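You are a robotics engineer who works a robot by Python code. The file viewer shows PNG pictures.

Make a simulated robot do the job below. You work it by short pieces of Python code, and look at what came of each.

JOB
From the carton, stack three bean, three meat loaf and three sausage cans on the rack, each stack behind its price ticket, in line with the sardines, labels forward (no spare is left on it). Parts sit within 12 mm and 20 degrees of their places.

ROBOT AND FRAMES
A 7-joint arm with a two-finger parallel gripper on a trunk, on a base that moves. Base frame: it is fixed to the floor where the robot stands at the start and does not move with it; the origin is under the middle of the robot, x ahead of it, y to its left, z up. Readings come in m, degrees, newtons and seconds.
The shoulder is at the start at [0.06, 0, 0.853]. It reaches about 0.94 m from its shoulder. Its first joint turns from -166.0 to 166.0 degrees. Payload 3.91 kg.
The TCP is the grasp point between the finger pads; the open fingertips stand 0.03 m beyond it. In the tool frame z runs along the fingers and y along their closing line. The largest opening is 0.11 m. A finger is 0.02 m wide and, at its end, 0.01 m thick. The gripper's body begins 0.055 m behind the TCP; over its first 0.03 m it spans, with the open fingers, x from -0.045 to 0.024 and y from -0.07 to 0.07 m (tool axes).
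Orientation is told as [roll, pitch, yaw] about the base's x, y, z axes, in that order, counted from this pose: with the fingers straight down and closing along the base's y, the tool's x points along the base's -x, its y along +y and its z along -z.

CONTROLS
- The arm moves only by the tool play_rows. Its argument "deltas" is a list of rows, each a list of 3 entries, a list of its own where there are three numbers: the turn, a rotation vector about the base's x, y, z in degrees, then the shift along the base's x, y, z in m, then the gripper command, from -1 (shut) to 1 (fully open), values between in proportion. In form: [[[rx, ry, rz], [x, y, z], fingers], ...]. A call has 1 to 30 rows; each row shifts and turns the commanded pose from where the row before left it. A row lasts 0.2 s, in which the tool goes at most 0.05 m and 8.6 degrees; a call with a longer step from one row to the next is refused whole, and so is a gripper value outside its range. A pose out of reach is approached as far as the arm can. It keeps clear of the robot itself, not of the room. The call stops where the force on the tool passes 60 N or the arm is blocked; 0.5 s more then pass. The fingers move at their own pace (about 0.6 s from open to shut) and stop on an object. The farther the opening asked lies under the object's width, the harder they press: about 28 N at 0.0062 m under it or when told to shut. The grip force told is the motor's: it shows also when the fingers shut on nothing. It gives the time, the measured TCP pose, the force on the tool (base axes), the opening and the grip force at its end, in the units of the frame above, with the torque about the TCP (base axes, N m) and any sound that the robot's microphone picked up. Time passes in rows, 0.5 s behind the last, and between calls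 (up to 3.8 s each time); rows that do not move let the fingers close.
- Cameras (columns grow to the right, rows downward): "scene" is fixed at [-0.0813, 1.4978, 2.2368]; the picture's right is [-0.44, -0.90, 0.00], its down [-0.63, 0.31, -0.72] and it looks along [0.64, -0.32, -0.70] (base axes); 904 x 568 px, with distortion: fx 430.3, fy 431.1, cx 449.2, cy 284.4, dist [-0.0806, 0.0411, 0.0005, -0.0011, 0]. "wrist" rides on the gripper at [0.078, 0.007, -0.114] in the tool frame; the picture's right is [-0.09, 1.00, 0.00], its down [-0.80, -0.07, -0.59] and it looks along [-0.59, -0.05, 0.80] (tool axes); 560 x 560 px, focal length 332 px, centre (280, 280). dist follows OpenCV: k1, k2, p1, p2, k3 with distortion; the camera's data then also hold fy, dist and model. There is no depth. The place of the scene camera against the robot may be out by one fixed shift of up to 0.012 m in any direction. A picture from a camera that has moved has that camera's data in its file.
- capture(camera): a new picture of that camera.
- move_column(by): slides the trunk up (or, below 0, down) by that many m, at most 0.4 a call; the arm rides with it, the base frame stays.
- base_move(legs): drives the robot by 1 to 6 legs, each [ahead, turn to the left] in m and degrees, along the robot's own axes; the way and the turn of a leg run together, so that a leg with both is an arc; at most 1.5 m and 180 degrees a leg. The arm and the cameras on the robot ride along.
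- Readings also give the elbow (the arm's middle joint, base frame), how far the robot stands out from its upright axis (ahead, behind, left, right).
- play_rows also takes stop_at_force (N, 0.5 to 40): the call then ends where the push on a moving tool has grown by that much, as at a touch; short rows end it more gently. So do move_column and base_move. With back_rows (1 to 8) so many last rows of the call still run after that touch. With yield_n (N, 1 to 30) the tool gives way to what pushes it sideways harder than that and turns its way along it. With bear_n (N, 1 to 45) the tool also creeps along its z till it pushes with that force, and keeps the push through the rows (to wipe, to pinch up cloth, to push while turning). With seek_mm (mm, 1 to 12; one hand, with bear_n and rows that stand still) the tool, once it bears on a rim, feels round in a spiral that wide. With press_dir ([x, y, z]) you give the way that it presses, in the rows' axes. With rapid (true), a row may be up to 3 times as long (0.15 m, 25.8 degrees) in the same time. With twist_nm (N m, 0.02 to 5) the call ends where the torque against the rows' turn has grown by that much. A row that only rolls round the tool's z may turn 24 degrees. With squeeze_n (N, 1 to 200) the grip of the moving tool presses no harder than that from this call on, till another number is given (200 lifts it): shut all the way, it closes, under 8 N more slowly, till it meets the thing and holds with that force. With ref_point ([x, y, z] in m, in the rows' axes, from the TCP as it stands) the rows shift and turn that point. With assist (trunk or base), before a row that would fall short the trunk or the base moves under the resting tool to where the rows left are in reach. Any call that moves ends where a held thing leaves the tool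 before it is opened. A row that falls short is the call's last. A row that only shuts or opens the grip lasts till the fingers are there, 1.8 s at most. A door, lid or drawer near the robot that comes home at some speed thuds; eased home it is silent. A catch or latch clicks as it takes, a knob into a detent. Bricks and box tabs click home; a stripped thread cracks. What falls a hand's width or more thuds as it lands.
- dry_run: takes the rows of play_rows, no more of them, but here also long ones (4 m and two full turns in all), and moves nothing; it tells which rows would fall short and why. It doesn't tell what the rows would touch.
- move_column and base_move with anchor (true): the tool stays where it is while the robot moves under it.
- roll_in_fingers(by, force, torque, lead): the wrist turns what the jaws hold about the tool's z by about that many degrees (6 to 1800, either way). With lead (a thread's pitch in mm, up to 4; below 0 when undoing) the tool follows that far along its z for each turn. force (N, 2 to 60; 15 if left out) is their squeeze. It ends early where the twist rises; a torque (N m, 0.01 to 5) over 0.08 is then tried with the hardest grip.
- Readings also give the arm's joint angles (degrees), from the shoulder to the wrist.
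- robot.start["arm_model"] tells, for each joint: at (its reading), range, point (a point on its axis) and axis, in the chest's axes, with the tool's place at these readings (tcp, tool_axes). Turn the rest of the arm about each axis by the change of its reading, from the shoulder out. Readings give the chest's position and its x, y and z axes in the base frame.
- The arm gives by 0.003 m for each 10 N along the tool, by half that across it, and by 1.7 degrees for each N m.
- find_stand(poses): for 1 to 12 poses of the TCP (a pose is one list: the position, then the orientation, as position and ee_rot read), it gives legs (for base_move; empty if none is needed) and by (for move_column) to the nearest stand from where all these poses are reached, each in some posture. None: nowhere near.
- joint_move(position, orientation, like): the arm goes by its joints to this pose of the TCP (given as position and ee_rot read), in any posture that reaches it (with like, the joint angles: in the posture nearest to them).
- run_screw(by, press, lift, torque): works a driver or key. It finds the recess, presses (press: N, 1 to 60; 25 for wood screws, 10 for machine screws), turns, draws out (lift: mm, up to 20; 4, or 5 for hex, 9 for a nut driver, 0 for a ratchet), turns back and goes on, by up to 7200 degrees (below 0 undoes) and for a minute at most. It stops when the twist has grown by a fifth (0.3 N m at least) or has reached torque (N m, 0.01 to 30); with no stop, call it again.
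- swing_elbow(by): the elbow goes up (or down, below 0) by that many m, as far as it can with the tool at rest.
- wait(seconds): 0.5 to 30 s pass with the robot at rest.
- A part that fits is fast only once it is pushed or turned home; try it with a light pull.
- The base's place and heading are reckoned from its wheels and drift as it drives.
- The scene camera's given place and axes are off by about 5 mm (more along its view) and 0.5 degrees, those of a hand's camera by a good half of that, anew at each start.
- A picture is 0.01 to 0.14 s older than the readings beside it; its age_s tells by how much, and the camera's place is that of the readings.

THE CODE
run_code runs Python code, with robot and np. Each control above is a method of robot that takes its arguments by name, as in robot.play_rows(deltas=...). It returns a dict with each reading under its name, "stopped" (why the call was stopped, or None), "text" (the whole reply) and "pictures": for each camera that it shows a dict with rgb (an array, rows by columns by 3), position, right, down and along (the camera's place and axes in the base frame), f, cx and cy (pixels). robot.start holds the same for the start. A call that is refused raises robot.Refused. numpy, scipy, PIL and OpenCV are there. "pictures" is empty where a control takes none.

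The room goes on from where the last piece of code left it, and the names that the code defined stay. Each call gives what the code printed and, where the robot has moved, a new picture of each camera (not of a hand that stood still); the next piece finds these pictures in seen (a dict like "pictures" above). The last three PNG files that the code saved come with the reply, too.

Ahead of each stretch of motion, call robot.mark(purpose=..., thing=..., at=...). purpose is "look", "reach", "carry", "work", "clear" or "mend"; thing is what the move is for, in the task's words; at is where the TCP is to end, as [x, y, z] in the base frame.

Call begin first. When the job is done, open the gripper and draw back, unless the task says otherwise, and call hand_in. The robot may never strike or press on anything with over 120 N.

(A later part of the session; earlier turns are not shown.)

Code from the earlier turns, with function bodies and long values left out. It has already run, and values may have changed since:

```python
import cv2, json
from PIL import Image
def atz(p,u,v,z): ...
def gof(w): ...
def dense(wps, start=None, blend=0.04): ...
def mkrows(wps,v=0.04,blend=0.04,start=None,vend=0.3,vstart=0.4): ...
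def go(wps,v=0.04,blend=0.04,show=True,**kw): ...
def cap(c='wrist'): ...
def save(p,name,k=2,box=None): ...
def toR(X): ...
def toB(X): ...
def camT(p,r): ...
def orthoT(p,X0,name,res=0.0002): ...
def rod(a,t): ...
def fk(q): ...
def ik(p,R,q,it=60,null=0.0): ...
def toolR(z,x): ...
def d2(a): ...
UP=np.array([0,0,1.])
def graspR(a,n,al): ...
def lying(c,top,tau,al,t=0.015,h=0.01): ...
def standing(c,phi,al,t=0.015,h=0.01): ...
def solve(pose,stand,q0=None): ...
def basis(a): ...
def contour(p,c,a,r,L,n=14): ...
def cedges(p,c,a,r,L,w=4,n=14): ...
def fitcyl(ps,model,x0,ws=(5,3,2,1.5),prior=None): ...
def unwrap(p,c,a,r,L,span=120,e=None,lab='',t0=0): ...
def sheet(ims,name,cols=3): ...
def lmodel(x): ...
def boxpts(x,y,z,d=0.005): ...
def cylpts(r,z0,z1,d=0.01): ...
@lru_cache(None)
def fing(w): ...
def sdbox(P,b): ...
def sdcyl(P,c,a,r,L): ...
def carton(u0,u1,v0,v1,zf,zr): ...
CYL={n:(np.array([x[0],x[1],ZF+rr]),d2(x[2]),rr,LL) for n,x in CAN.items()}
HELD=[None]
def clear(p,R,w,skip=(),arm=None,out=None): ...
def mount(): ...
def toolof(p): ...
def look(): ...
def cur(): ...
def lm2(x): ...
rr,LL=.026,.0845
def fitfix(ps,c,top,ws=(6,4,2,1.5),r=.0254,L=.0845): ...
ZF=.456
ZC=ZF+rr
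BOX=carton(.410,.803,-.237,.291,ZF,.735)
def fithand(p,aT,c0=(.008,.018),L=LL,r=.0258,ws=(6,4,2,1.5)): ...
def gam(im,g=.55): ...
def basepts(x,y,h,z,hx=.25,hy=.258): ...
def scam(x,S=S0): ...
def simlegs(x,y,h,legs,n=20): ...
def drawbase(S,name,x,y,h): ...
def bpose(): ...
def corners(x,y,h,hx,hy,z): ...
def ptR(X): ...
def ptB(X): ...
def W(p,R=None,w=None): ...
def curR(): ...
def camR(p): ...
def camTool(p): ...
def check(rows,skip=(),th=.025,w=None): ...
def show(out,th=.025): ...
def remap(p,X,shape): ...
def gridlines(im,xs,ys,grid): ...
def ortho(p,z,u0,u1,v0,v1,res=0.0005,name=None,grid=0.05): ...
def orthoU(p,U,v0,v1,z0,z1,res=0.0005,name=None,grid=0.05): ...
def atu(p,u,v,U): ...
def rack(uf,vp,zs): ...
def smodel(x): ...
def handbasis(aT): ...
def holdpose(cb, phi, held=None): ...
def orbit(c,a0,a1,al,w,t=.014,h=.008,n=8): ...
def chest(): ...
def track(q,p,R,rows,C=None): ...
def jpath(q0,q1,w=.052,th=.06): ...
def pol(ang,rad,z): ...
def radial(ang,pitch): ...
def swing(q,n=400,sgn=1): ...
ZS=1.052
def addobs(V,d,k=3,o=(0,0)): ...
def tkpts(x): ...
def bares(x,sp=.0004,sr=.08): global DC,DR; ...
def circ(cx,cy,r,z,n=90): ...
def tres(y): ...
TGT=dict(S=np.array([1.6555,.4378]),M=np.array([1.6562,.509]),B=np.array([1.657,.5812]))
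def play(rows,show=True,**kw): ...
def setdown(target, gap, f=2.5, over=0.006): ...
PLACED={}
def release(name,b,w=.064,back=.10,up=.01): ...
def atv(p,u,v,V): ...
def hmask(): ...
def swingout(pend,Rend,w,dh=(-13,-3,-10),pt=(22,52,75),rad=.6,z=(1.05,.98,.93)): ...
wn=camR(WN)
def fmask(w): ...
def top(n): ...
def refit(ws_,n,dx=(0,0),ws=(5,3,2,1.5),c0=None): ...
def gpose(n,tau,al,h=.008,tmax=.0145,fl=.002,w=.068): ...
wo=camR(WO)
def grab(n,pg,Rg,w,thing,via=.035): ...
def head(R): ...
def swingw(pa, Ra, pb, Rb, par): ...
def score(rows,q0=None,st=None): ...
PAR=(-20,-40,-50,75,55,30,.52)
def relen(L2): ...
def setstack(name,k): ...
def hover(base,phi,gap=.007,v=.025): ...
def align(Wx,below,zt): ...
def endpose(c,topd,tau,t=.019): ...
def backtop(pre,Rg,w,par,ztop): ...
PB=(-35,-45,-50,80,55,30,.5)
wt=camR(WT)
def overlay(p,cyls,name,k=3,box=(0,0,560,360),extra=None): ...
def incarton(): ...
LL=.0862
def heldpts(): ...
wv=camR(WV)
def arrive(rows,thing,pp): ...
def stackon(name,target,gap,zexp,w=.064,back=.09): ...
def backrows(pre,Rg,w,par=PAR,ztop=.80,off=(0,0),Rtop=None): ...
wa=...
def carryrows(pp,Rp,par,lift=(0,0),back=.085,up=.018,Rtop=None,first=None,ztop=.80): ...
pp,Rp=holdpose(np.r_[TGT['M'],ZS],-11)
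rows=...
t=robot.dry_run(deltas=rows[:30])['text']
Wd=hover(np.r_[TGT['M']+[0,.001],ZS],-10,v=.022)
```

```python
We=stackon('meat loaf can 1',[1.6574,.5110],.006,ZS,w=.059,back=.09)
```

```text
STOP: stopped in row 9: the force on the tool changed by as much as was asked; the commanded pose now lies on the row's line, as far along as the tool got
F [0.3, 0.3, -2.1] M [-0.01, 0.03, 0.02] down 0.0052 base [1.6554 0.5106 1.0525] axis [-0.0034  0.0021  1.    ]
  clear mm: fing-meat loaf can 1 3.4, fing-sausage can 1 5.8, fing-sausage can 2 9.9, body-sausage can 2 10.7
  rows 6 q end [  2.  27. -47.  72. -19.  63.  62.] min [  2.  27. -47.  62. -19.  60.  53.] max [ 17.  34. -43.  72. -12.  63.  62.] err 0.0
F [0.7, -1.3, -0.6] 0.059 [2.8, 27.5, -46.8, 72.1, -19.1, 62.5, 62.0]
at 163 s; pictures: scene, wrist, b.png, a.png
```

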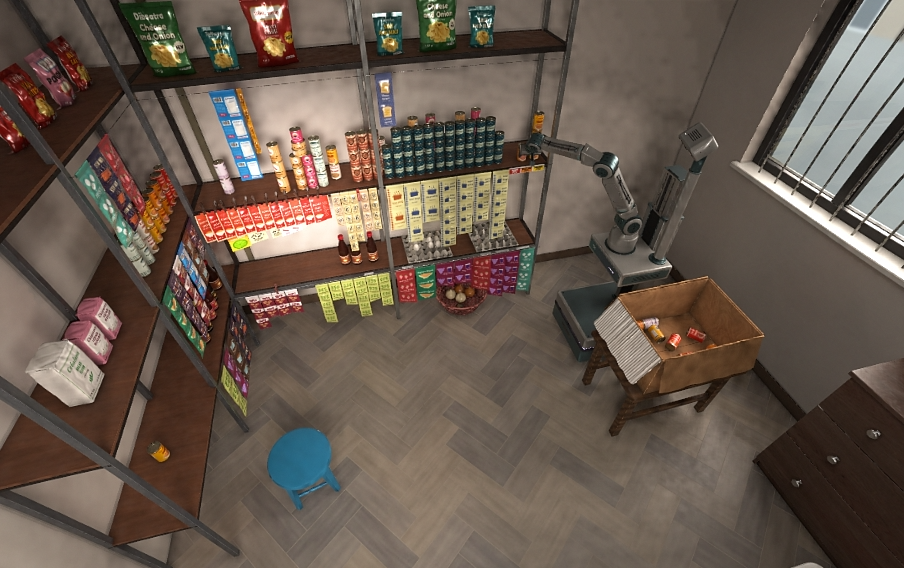

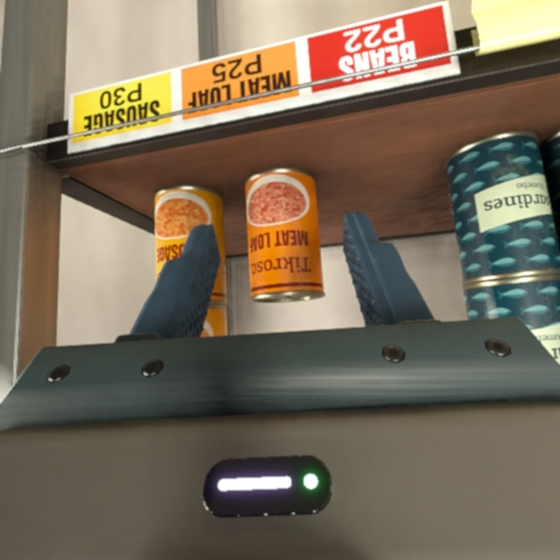

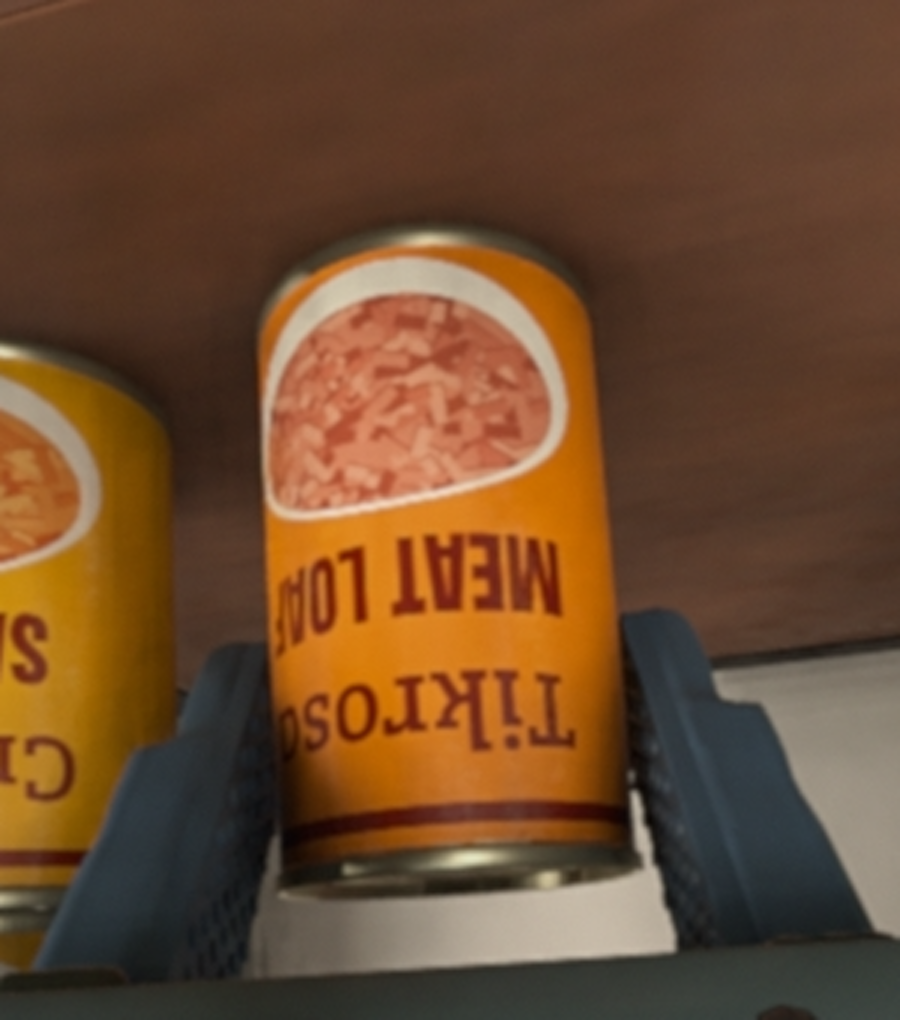

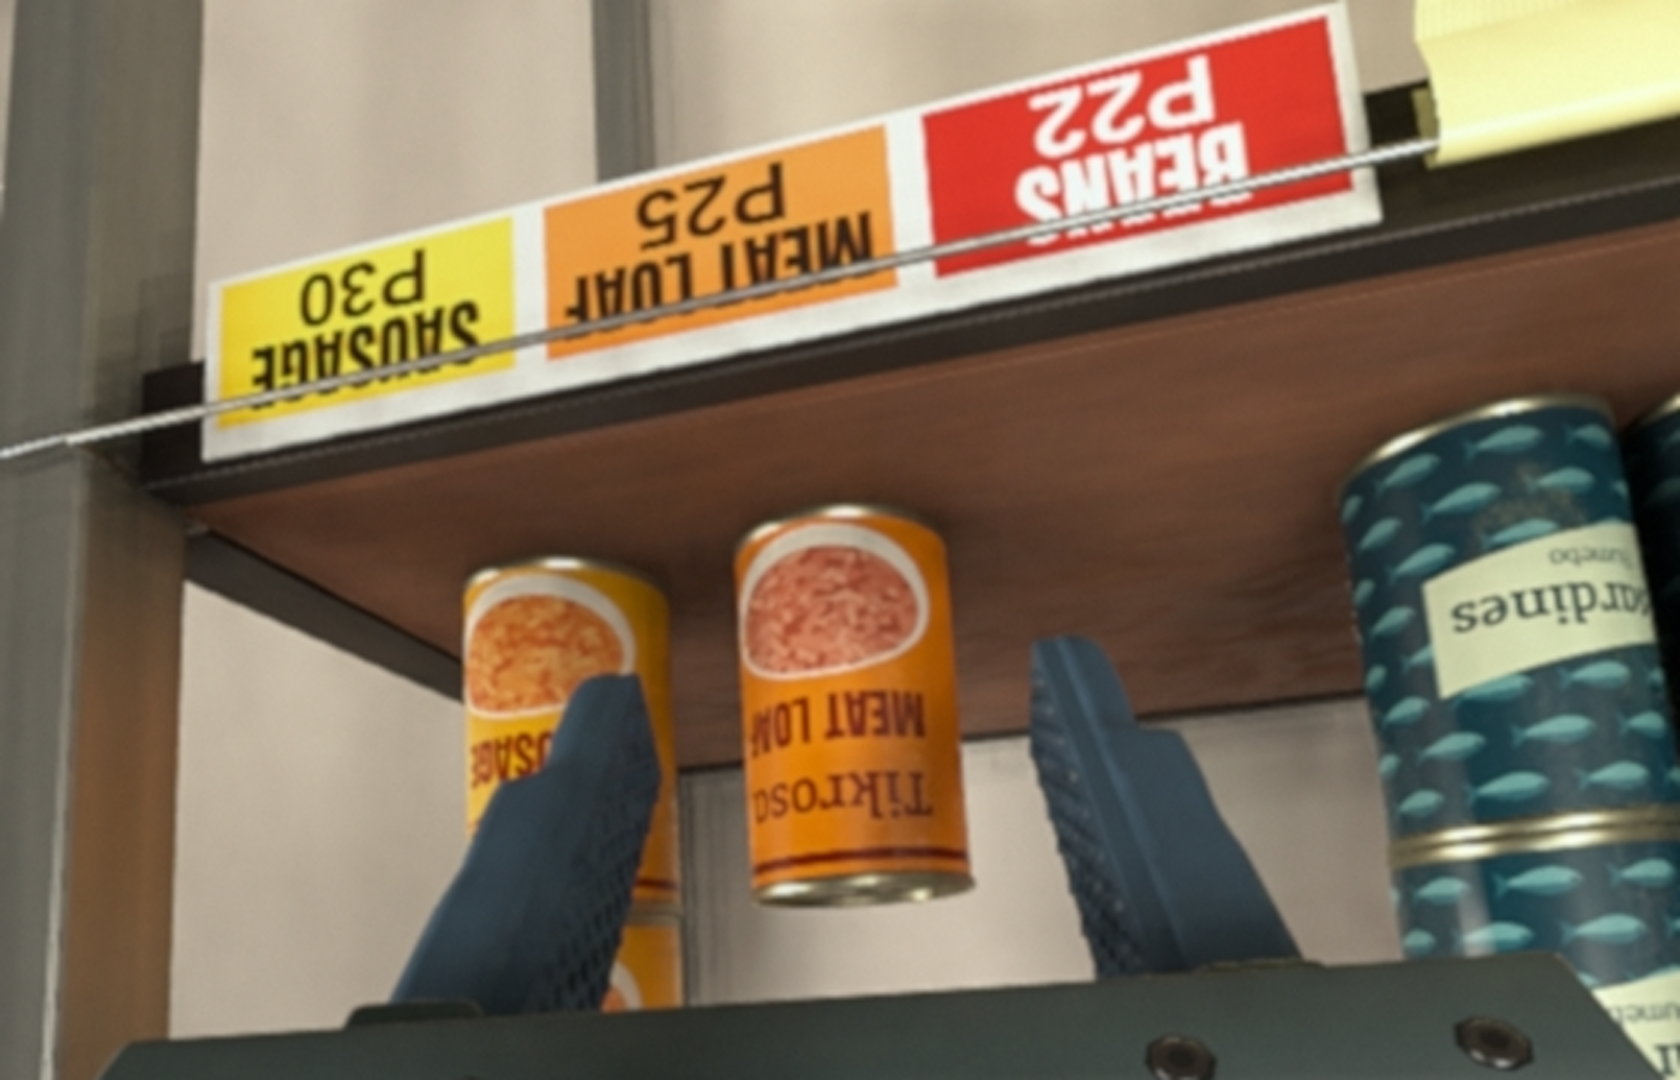

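```python
we2=camR(We);im=ortho(we2,ZS,1.55,1.72,.37,.75,res=.0003,grid=.02)
for n in('sausage can 1','meat loaf can 1','sard0','sard1'):
    for u,v,_ in circ(*CYL[n][0][:2],.0262,0):cv2.circle(im,(int((v-.37)/.0003),int((u-1.55)/.0003)),1,(255,0,255),-1)
Image.fromarray(im).save('a.png')
print('wall',atz(wv,52/3,442/3,ZF),atz(wt,1203/3,620/3,ZF),atz(wt,1100/3,725/3,ZF),atz(wa,1132/3,549/3,ZF),atz(wo,148/3,938/3,ZF),atz(wn,342/3,641/3,ZF))
CYL['M2']=(np.array([.5445,.2545,ZC]),d2(164),rr,LL)
for tau in(-10,-14,-18):
  for h in(0,-.008):
    for w in(.058,.061):
        pg,Rg,t=gpose('M2',tau,8,h=h,tmax=.012,w=w);print(tau,h,w,round(t,4),end='');show(clear(pg,Rg,w),.02)
```

```text
wall [0.6099 0.2974 0.456 ] [0.6094 0.2649 0.456 ] [0.6344 0.2985 0.456 ] [0.6083 0.2989 0.456 ] [0.6101 0.2969 0.456 ] [0.61   0.2954 0.456 ]
-10 0 0.058 0.012  clear mm: body-left -20.0, fing-left -0.4, fing-M2 3.0, fing-floor 6.2, wrist-left 15.9
-10 0 0.061 0.012  clear mm: body-left -20.0, fing-left -1.8, fing-M2 4.5, fing-floor 5.9, wrist-left 15.9
-10 -0.008 0.058 0.012  clear mm: body-left -17.8, fing-left 1.8, fing-M2 3.0, fing-floor 6.2, wrist-left 18.1
-10 -0.008 0.061 0.012  clear mm: body-left -17.8, fing-left 0.4, fing-M2 4.5, fing-floor 5.9, wrist-left 18.1
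-14 0 0.058 0.012  clear mm: body-left -13.7, fing-left -0.2, fing-M2 3.0, fing-floor 3.7
-14 0 0.061 0.012  clear mm: body-left -13.7, fing-left -1.6, fing-floor 3.3, fing-M2 4.5
-14 -0.008 0.058 0.012  clear mm: body-left -11.5, fing-left 2.0, fing-M2 3.0, fing-floor 3.7
-14 -0.008 0.061 0.012  clear mm: body-left -11.5, fing-left 0.6, fing-floor 3.3, fing-M2 4.5
-18 0 0.058 0.0113  clear mm: body-left -7.0, fing-left -0.2, fing-floor 2.0, fing-M2 3.0
-18 0 0.061 0.0108  clear mm: body-left -6.9, fing-left -1.4, fing-floor 2.0, fing-M2 4.5
-18 -0.008 0.058 0.0113  clear mm: body-left -4.8, fing-floor 2.0, fing-left 2.0, fing-M2 3.0
-18 -0.008 0.061 0.0108  clear mm: body-left -4.7, fing-left 0.8, fing-floor 2.0, fing-M2 4.5
at 163 s; pictures: a.png
```

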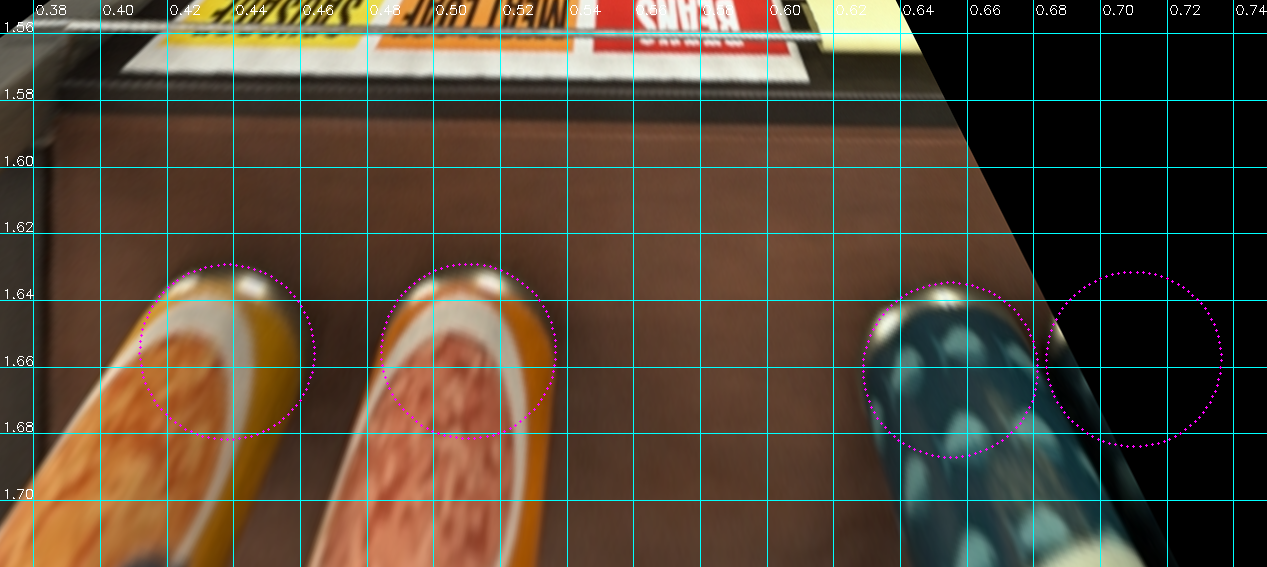

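```python
BODY=np.vstack([boxpts((-.026,.025),(-.057,.057),(-.072,-.055),.006),boxpts((-.027,.027),(-.06,.06),(-.115,-.072),.006),boxpts((-.046,-.024),(-.03,.03),(-.115,-.055),.007)])
BOX['left']=[(.41,.803),(.2968,.34),(ZF,.735)]
PLACED['meat loaf can 1']=np.array([1.6562,.5106,ZS]);setstack('meat loaf can 1',1)
for tau,al,h in((-14,5,-.018),(-17,5,-.018),(-17,2,-.02),(-19,5,-.018)):
    pg,Rg,t=gpose('M2',tau,al,h=h,tmax=.012,w=.059);print(tau,al,h,round(t,4),end='');show(clear(pg,Rg,.059),.025)
    hM=(Rg.T@(CYL['M2'][0]-pg),Rg.T@CYL['M2'][1],rr,LL);pp,Rp=holdpose(np.r_[TGT['M'],ZS+LL],tau+3,hM);print('      place',end='');show(clear(pp,Rp,.058),.025)
pg,Rg,t=gpose('M2',-17,5,h=-.018,tmax=.012,w=.059);pre=pg-Rg[:,2]*.085
for par in(PAR,(-10,-30,-45,75,55,40,.52),PB):
    rows=backrows(pre,Rg,.06,par,off=(.03,-.04));print(par,score(rows))
```

```text
-14 5 -0.018 0.012  clear mm: body-left 1.6, fing-M2 3.5, fing-floor 4.0, fing-left 5.0
      place  clear mm: fing-sausage can 2 6.8, fing-meat loaf can 1 15.0, fing-sausage can 1 15.3
-17 5 -0.018 0.012  clear mm: fing-floor 2.2, fing-M2 3.5, fing-left 4.9, body-left 5.8
      place  clear mm: fing-sausage can 2 6.2, fing-meat loaf can 1 15.0, fing-sausage can 1 15.2
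-17 2 -0.02 0.012  clear mm: fing-floor 2.6, fing-M2 3.5, fing-left 5.4, body-left 7.8
      place  clear mm: fing-sausage can 2 6.3, fing-meat loaf can 1 13.4, fing-sausage can 1 13.8
-19 5 -0.018 0.011  clear mm: fing-floor 2.0, fing-M2 3.5, fing-left 5.2, body-left 8.9
      place  clear mm: fing-sausage can 2 6.2, fing-meat loaf can 1 15.0, fing-sausage can 1 15.3
(-20, -40, -50, 75, 55, 30, 0.52) {'n': 32, 'end': array([-84.,  69.,   5.,  75., -28.,  48.,  32.]), 'margin': 35, 'step': np.float64(5.1), 'travel': 567, 'err': np.float64(0.0)}
(-10, -30, -45, 75, 55, 40, 0.52) {'n': 32, 'end': array([-83.,  69.,   6.,  75., -29.,  49.,  32.]), 'margin': 33, 'step': np.float64(4.1), 'travel': 545, 'err': np.float64(0.0)}
(-35, -45, -50, 80, 55, 30, 0.5) {'n': 32, 'end': array([-83.,  69.,   5.,  75., -28.,  48.,  32.]), 'margin': 35, 'step': np.float64(5.4), 'travel': 575, 'err': np.float64(0.0)}
at 163 s; pictures: none, as the robot has not moved
```

```python
pg,Rg,t=gpose('M2',-17,5,h=-.018,tmax=.012,w=.059)
print(pg,t);o={};clear(pg,Rg,.059,(),None,o);show(o,.02)
pre=pg-Rg[:,2]*.085
rows=backrows(pre,Rg,.06,(-10,-30,-45,75,55,40,.52),off=(.03,-.04));check(rows);print(score(rows))
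Image.fromarray(seen['scene']['rgb']).save('a.png');Image.fromarray(seen['wrist']['rgb']).save('b.png')
```

```text
[0.5588 0.2449 0.4991] 0.012
  clear mm: fing-floor 2.2, fing-M2 3.5, fing-left 4.9, body-left 5.8
  clear mm: 
  rows 32 q end [-83.  69.   6.  75. -29.  49.  32.] min [-84.   4. -49.  75. -47.  36.  19.] max [  0.  69.   8. 114.  -8.  61.  80.] err 0.0
{'n': 32, 'end': array([-83.,  69.,   6.,  75., -29.,  49.,  32.]), 'margin': 33, 'step': np.float64(4.1), 'travel': 545, 'err': np.float64(0.0)}
at 163 s; pictures: a.png, b.png
```

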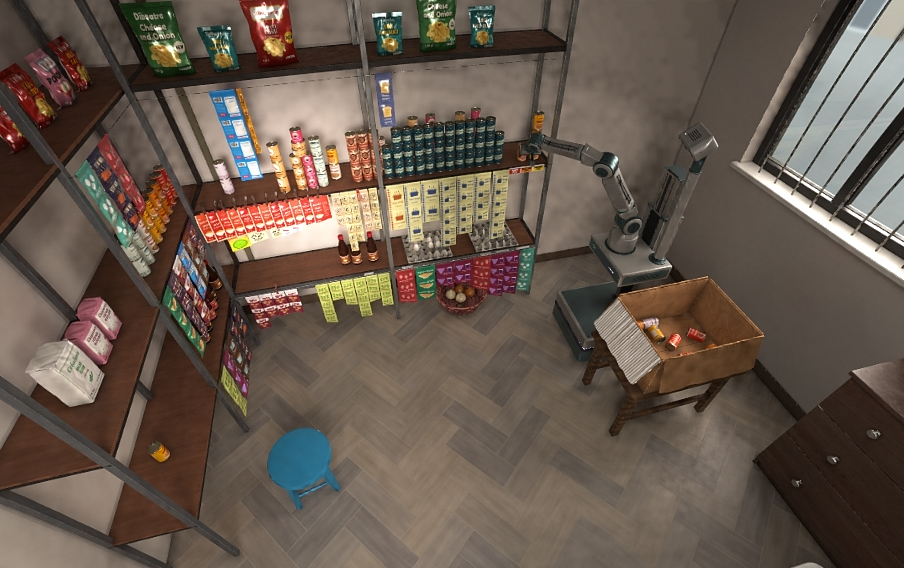

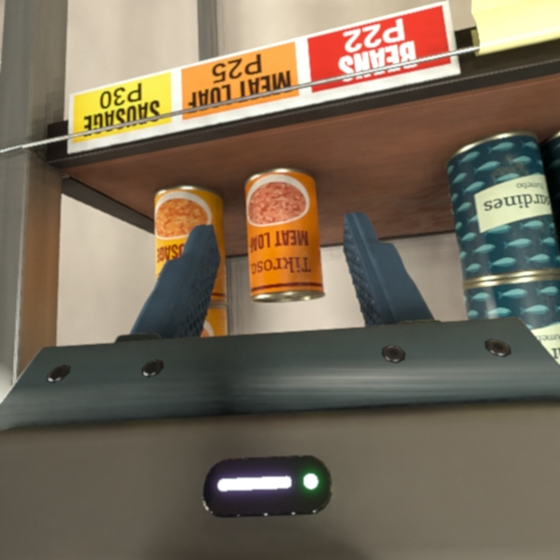

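```python
robot.mark(purpose="reach",thing="meat loaf can 2",at=ptB(pg).tolist())
r=play(rows);Wx=look();w=camR(Wx);w['mask']=fmask(.06)
old=CYL['M2'];refit([w],'M2');print(old[0],top('M2'))
overlay(w,incarton(),'a.png')
c,a,_,_=CYL['M2'];sheet([unwrap(w,c,a,.0255,LL)],'b.png',1)
```

```text
{'stopped': None, 'time': 171.0, 'position': [0.5985, 0.0813, 0.5807], 'ee_rot': [-17.0, 5.1, 153.8], 'ft_force': [-0.7, -1.3, 0.2], 'moment': [0.0, -0.01, 0.02], 'opening': 0.059, 'gripper_force': 0.0, 'joint angles': [-83.7, 68.2, 4.8, 75.6, -27.5, 48.2, 31.2], 'elbow': [0.7914, -0.0051, 1.0327]}
M2 [  0.5438   0.2529 163.9948] 0.46
[0.5445 0.2545 0.482 ] 163.994810341471
at 171 s; pictures: scene, wrist, a.png, b.png
```

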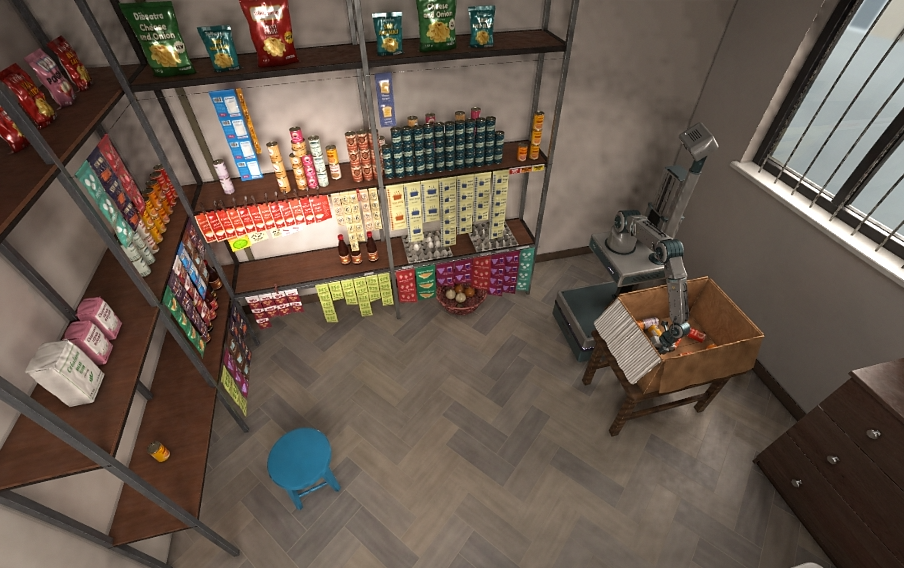

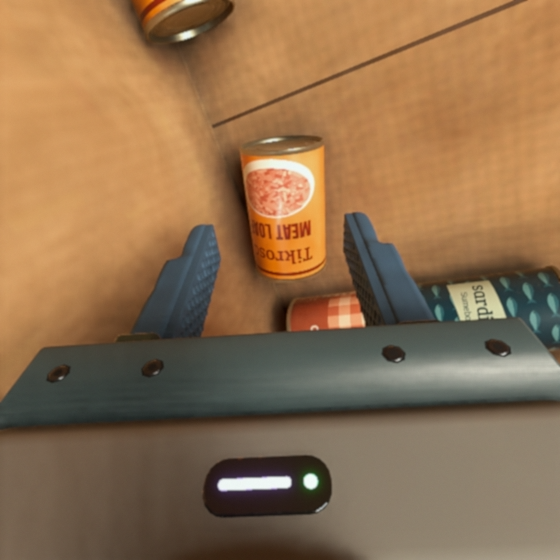

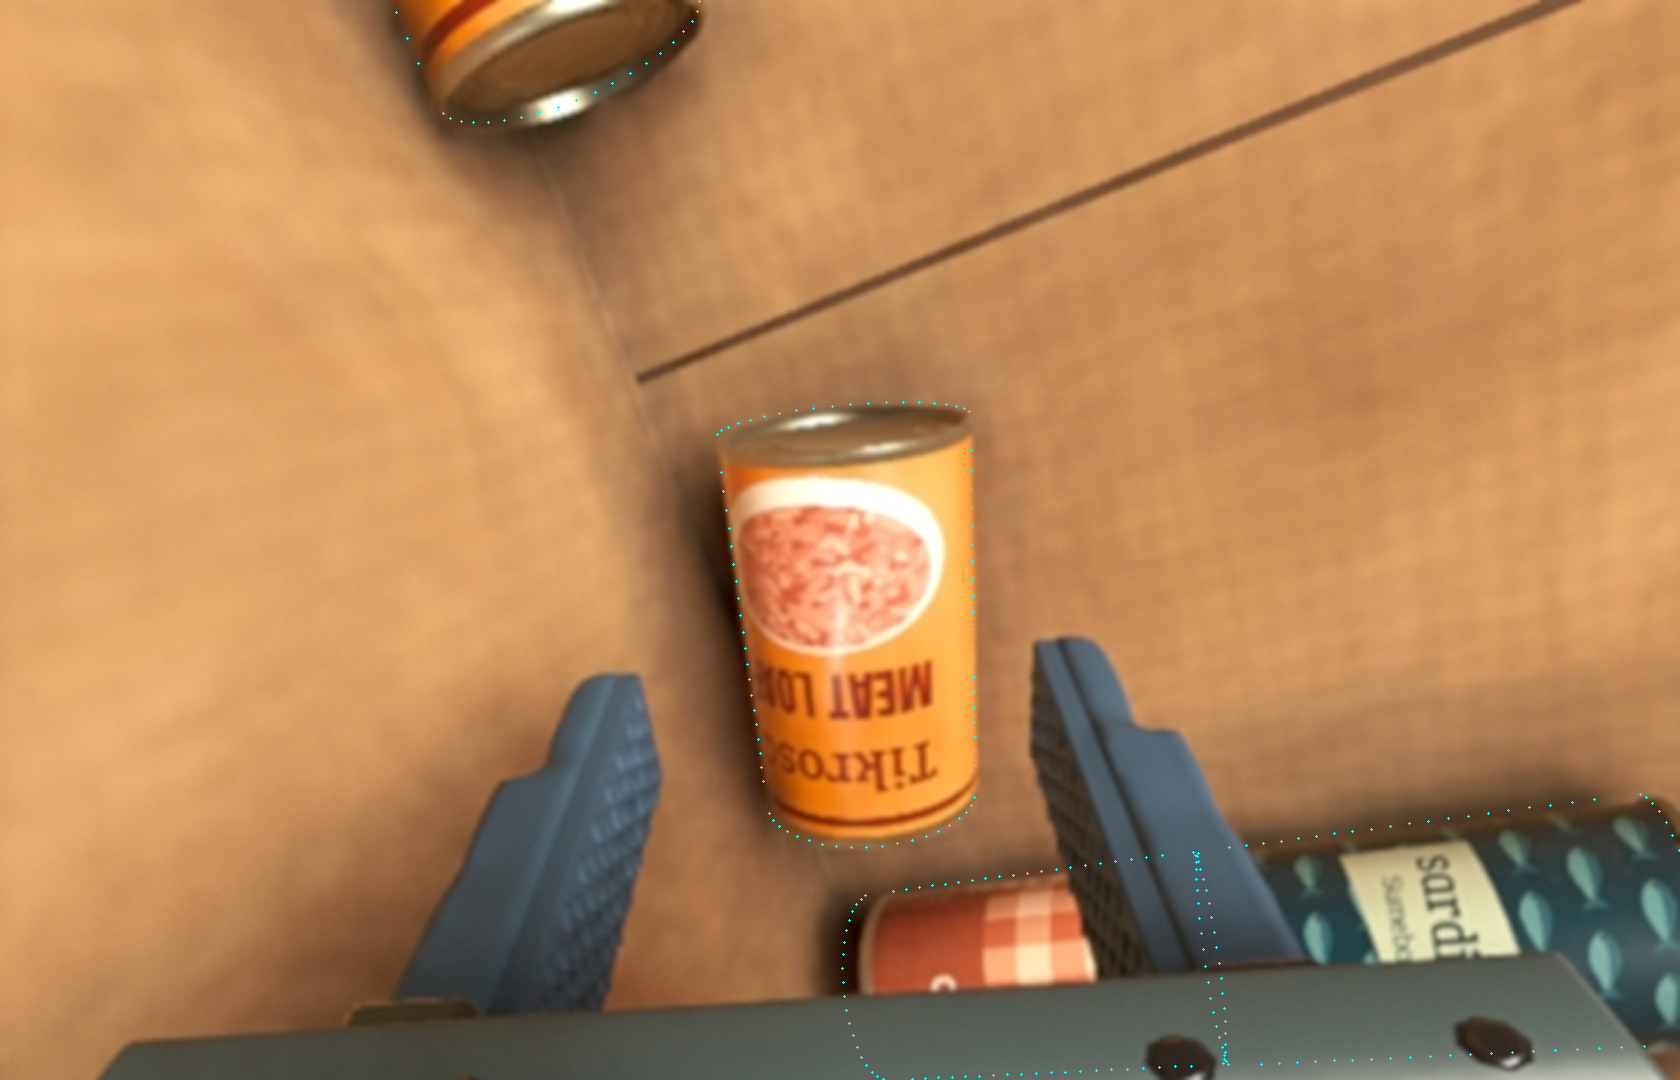

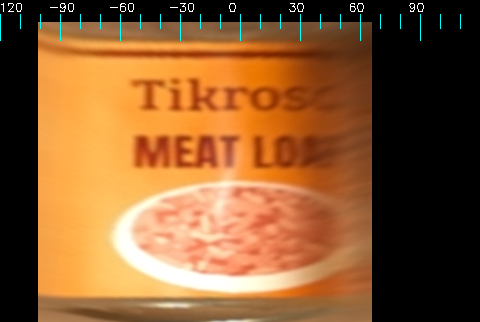

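```python
ex=np.array([[u,.2968,ZF] for u in np.arange(.45,.75,.01)])
overlay(w,[CYL['M2']],'a.png',3,(100,0,460,340),extra=ex)
for tau in (-15,-17,-19):
    pg,Rg,t=gpose('M2',tau,5,h=-.018,tmax=.012,w=.059);o={};clear(pg,Rg,.059,(),None,o);print(tau,t);show(o,.02)
```

```text
-15 0.012
  clear mm: fing-floor 3.4, fing-M2 3.5, body-left 4.5, fing-left 6.5
-17 0.012
  clear mm: fing-floor 2.2, fing-M2 3.5, fing-left 6.5, body-left 7.3
-19 0.010952074144703972
  clear mm: fing-floor 2.0, fing-M2 3.5, fing-left 6.8, body-left 10.5
at 171 s; pictures: a.png
```

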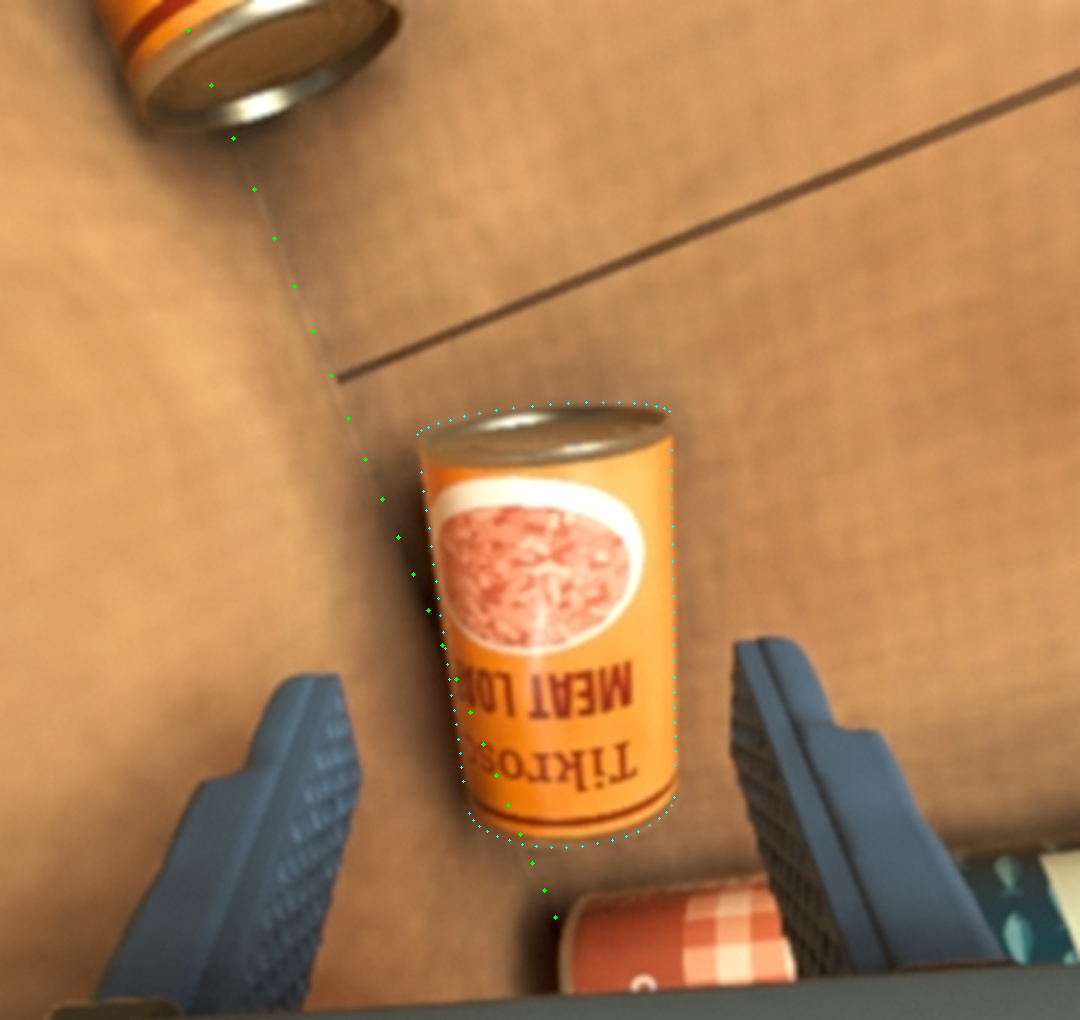

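```python
pg,Rg,t=gpose('M2',-17,5,h=-.018,tmax=.012,w=.059)
Wx=grab('M2',pg,Rg,.059,'meat loaf can 2')
```

```text
clear mm: fing-floor 2.2, fing-M2 3.5, fing-left 6.5, body-left 7.3
  rows 7 q end [-82.  78.   4.  71. -30.  43.  32.] min [-83.  69.   4.  71. -30.  43.  31.] max [-82.  78.   5.  75. -28.  48.  32.] err 0.0
err [-0.0006 -0.      0.0005] F [0.7, -0.5, -0.2]
opening 0.0519 28.3 F [-0.1, -0.2, 0.4]
axis in tool [-0.9962  0.0065 -0.0863] pred c [-0.0173  0.0002  0.0169]
fit c [-0.0179  0.0001  0.0165] 0.18
at 174 s; pictures: scene, wrist, a.png, b.png
```

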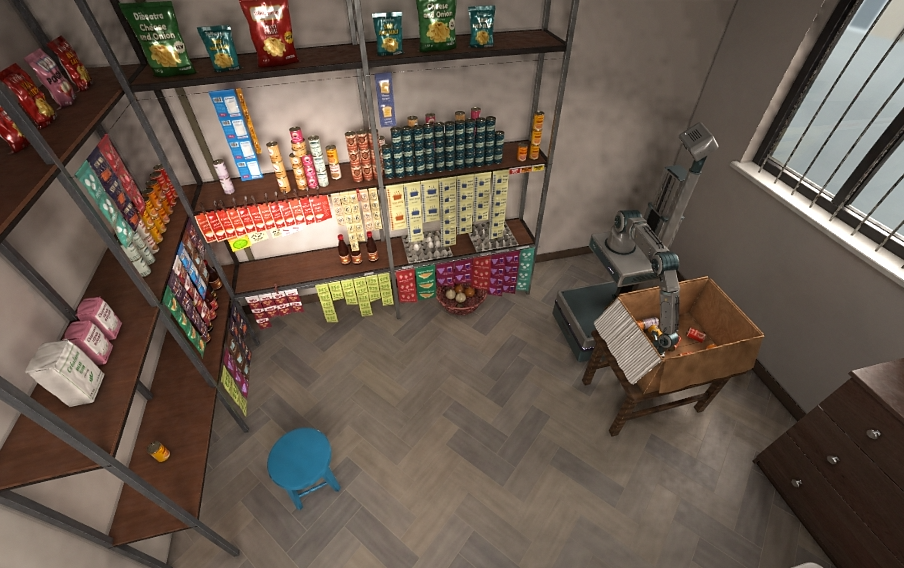

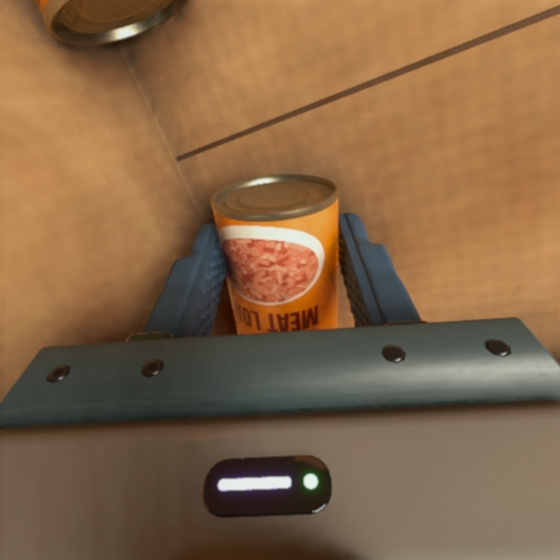

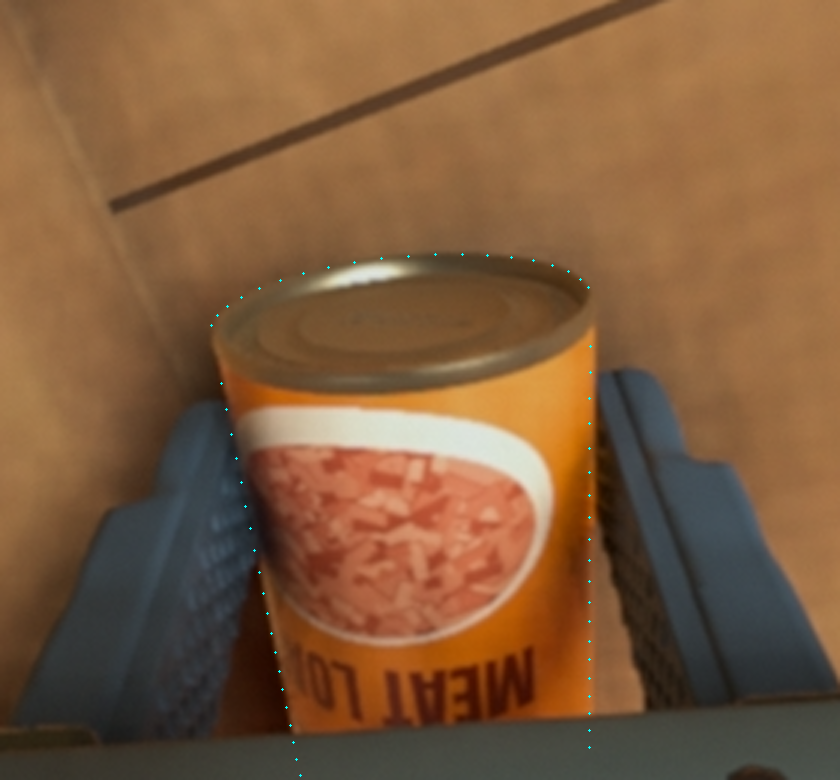

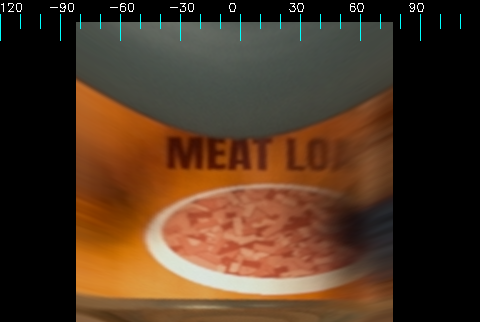

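```python
base=np.r_[1.6565,.5105,ZS+LL];phi=-15
pp,Rp=holdpose(base,phi);o={};clear(pp,Rp,.06,(),None,o);show(o,.03)
for par in [(-10,-30,-45,75,55,30,.52),PAR,(-20,-40,-55,75,50,25,.52),(-15,-35,-55,75,55,25,.5)]:
    rows=carryrows(pp,Rp,par,lift=(.03,-.05),up=.018);print(par,score(rows))
rows=carryrows(pp,Rp,(-10,-30,-45,75,55,30,.52),lift=(.03,-.05),up=.018);check(rows)
```

```text
clear mm: can-meat loaf can 1 -0.0, fing-sausage can 2 5.3, fing-sausage can 1 14.9, fing-meat loaf can 1 15.3, can-sausage can 1 20.3, can-sausage can 2 21.2, can-sausage can 3 21.5
(-10, -30, -45, 75, 55, 30, 0.52) {'n': 34, 'end': array([ -8.,  31., -51.,  83., -67.,  59., 102.]), 'margin': 35, 'step': np.float64(3.6), 'travel': 545, 'err': np.float64(0.0)}
(-20, -40, -50, 75, 55, 30, 0.52) {'n': 33, 'end': array([-11.,  33., -56.,  83., -64.,  57., 100.]), 'margin': 37, 'step': np.float64(3.2), 'travel': 508, 'err': np.float64(0.0)}
(-20, -40, -55, 75, 50, 25, 0.52) {'n': 34, 'end': array([-11.,  33., -56.,  83., -64.,  57., 100.]), 'margin': 35, 'step': np.float64(3.3), 'travel': 517, 'err': np.float64(0.0)}
(-15, -35, -55, 75, 55, 25, 0.5) {'n': 34, 'end': array([ -8.,  31., -50.,  83., -68.,  59., 102.]), 'margin': 33, 'step': np.float64(3.6), 'travel': 545, 'err': np.float64(0.0)}
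  clear mm: can-left 8.1, body-left 8.6, fing-left 11.0, can-floor 12.9, fing-floor 16.1
  rows 34 q end [ -8.  31. -51.  83. -67.  59. 102.] min [-84.   2. -51.  72. -69.  39.  20.] max [ -8.  76.   8. 112.  -9.  59. 102.] err 0.0
at 174 s; pictures: none, as the robot has not moved
```

```python
rows=carryrows(pp,Rp,PAR,lift=(.03,-.05),up=.018);o=check(rows)
if min(o.values())>.005: Wx=arrive(rows,'meat loaf can 2',pp)
```

```text
clear mm: can-left 8.1, body-left 8.7, fing-left 11.1, can-floor 13.2, fing-floor 16.4
  rows 33 q end [-11.  33. -56.  83. -64.  57. 100.] min [-84.   5. -56.  72. -65.  42.  30.] max [-11.  76.   8. 110. -11.  59. 100.] err 0.0
{'stopped': None, 'time': 181.9, 'position': [1.6456, 0.2336, 1.184], 'ee_rot': [-2.8, -85.1, -21.2], 'ft_force': [-0.2, 0.2, -2.1], 'moment': [0.02, 0.04, -0.03], 'opening': 0.0519, 'gripper_force': 28.1, 'joint angles': [-11.6, 33.4, -57.8, 83.0, -63.2, 55.6, 99.6], 'elbow': [1.1705, 0.1145, 1.2336]}
[-0.0179  0.0003  0.0158] [-0.0179  0.      0.0165] 0.0717093547748832
at 182 s; pictures: scene, wrist, a.png
```

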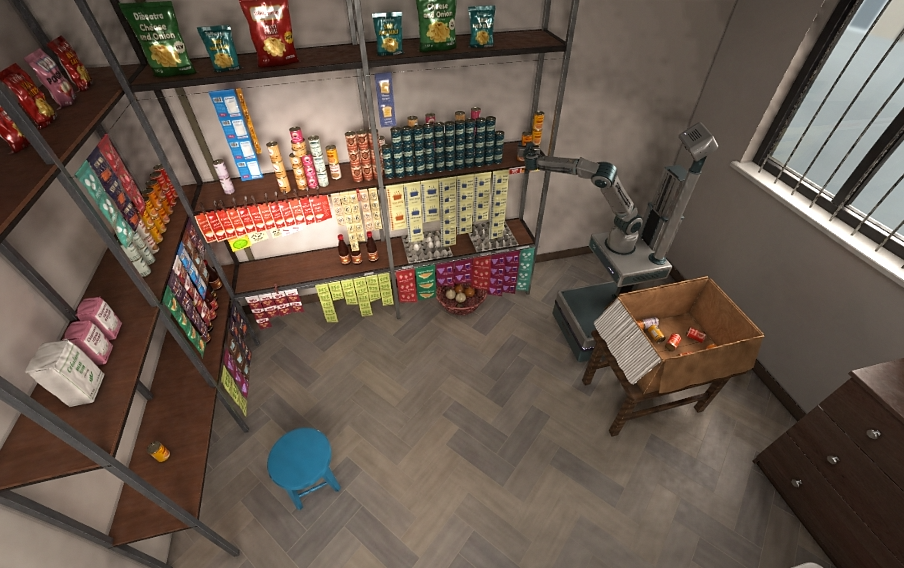

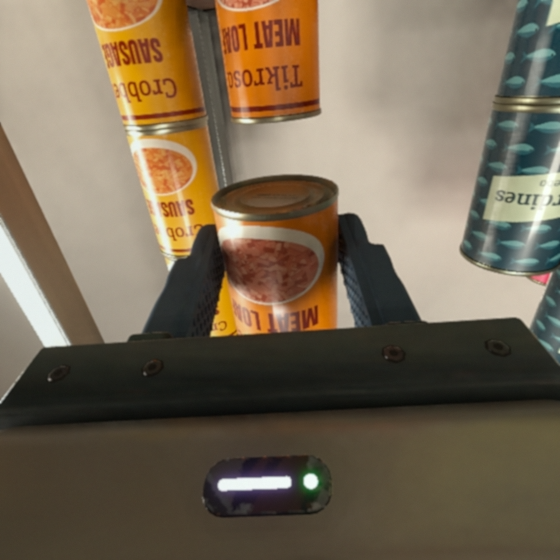

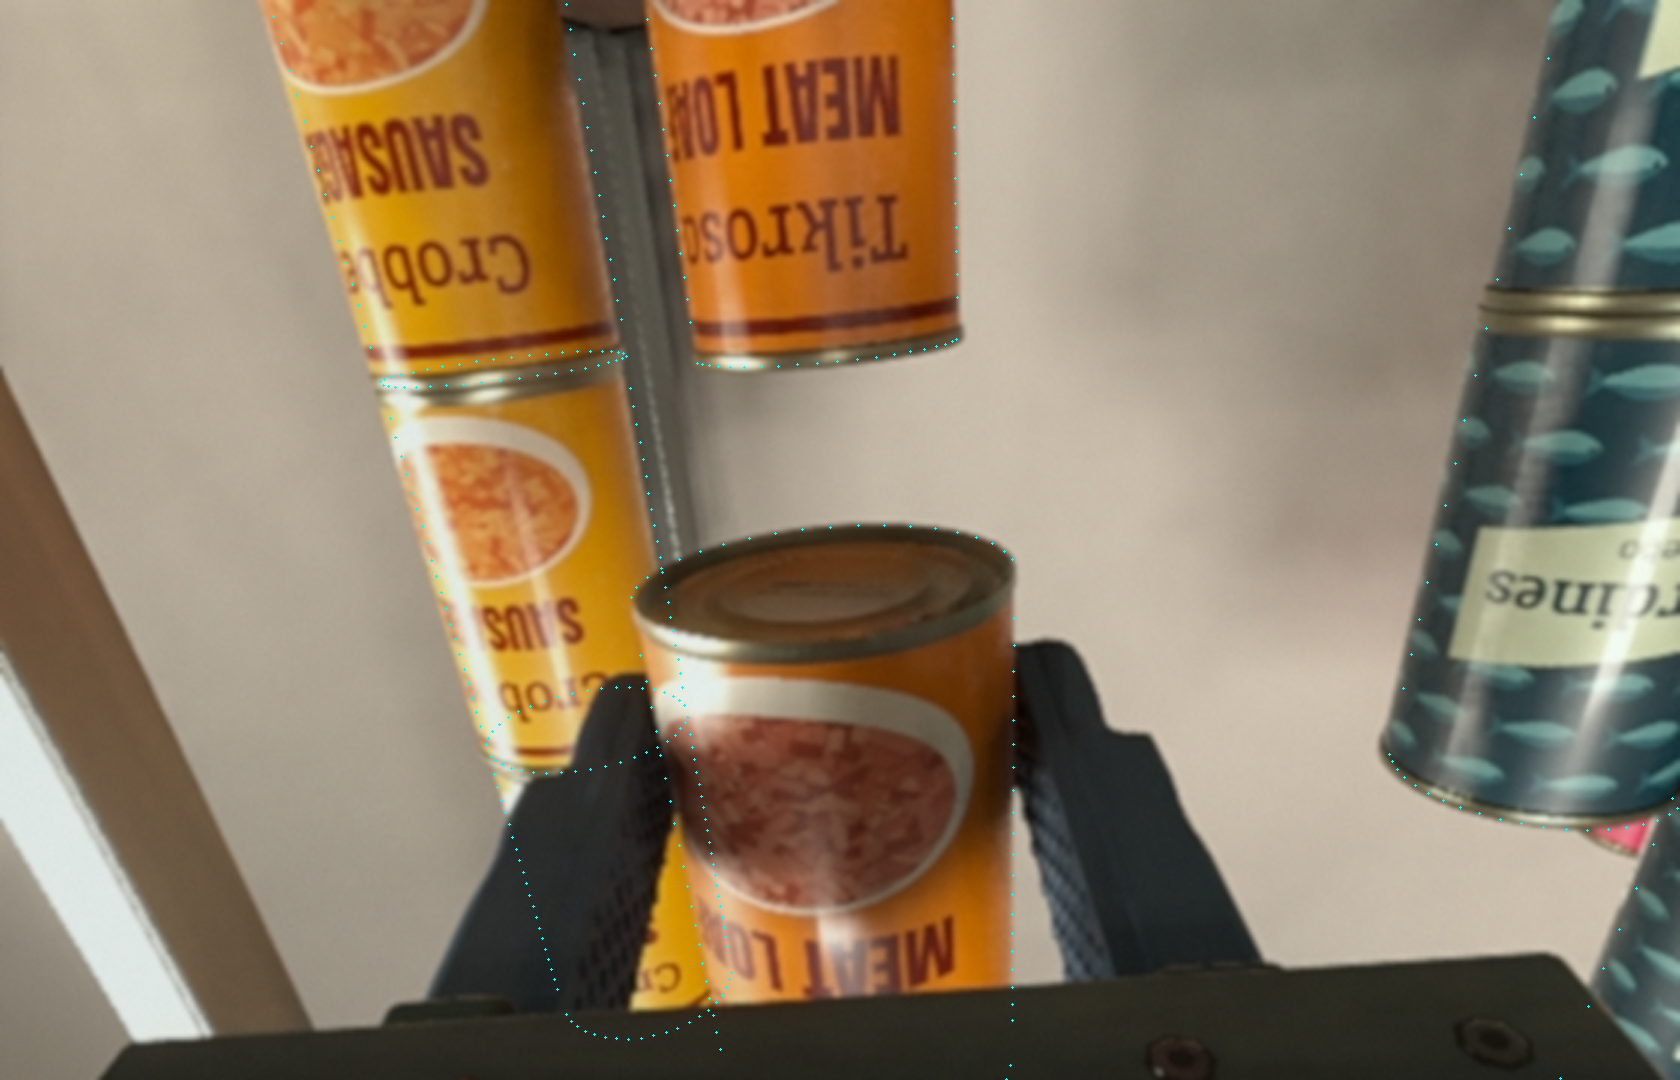

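```python
Wx=hover(base,phi);hb,y=align(Wx,'meat loaf can 1',ZS+LL)
```

```text
clear mm: can-meat loaf can 1 7.0, fing-sausage can 2 9.2
  rows 6 q end [ -0.  38. -58.  78. -60.  46.  98.] min [-11.  34. -58.  78. -63.  46.  98.] max [ -0.  38. -58.  83. -60.  55.  99.] err 0.0
err [ 0.0015  0.0001 -0.0014] F [-1.0, 0.1, -0.6] rot err [ 0.1387 -0.4687  0.078 ]
held base [1.659 0.511 1.144] 0.19 lower top [1.656  0.5119 1.1387] 0.06 placed [1.6562 0.5106 1.052 ]
at 184 s; pictures: scene, wrist, a.png
```

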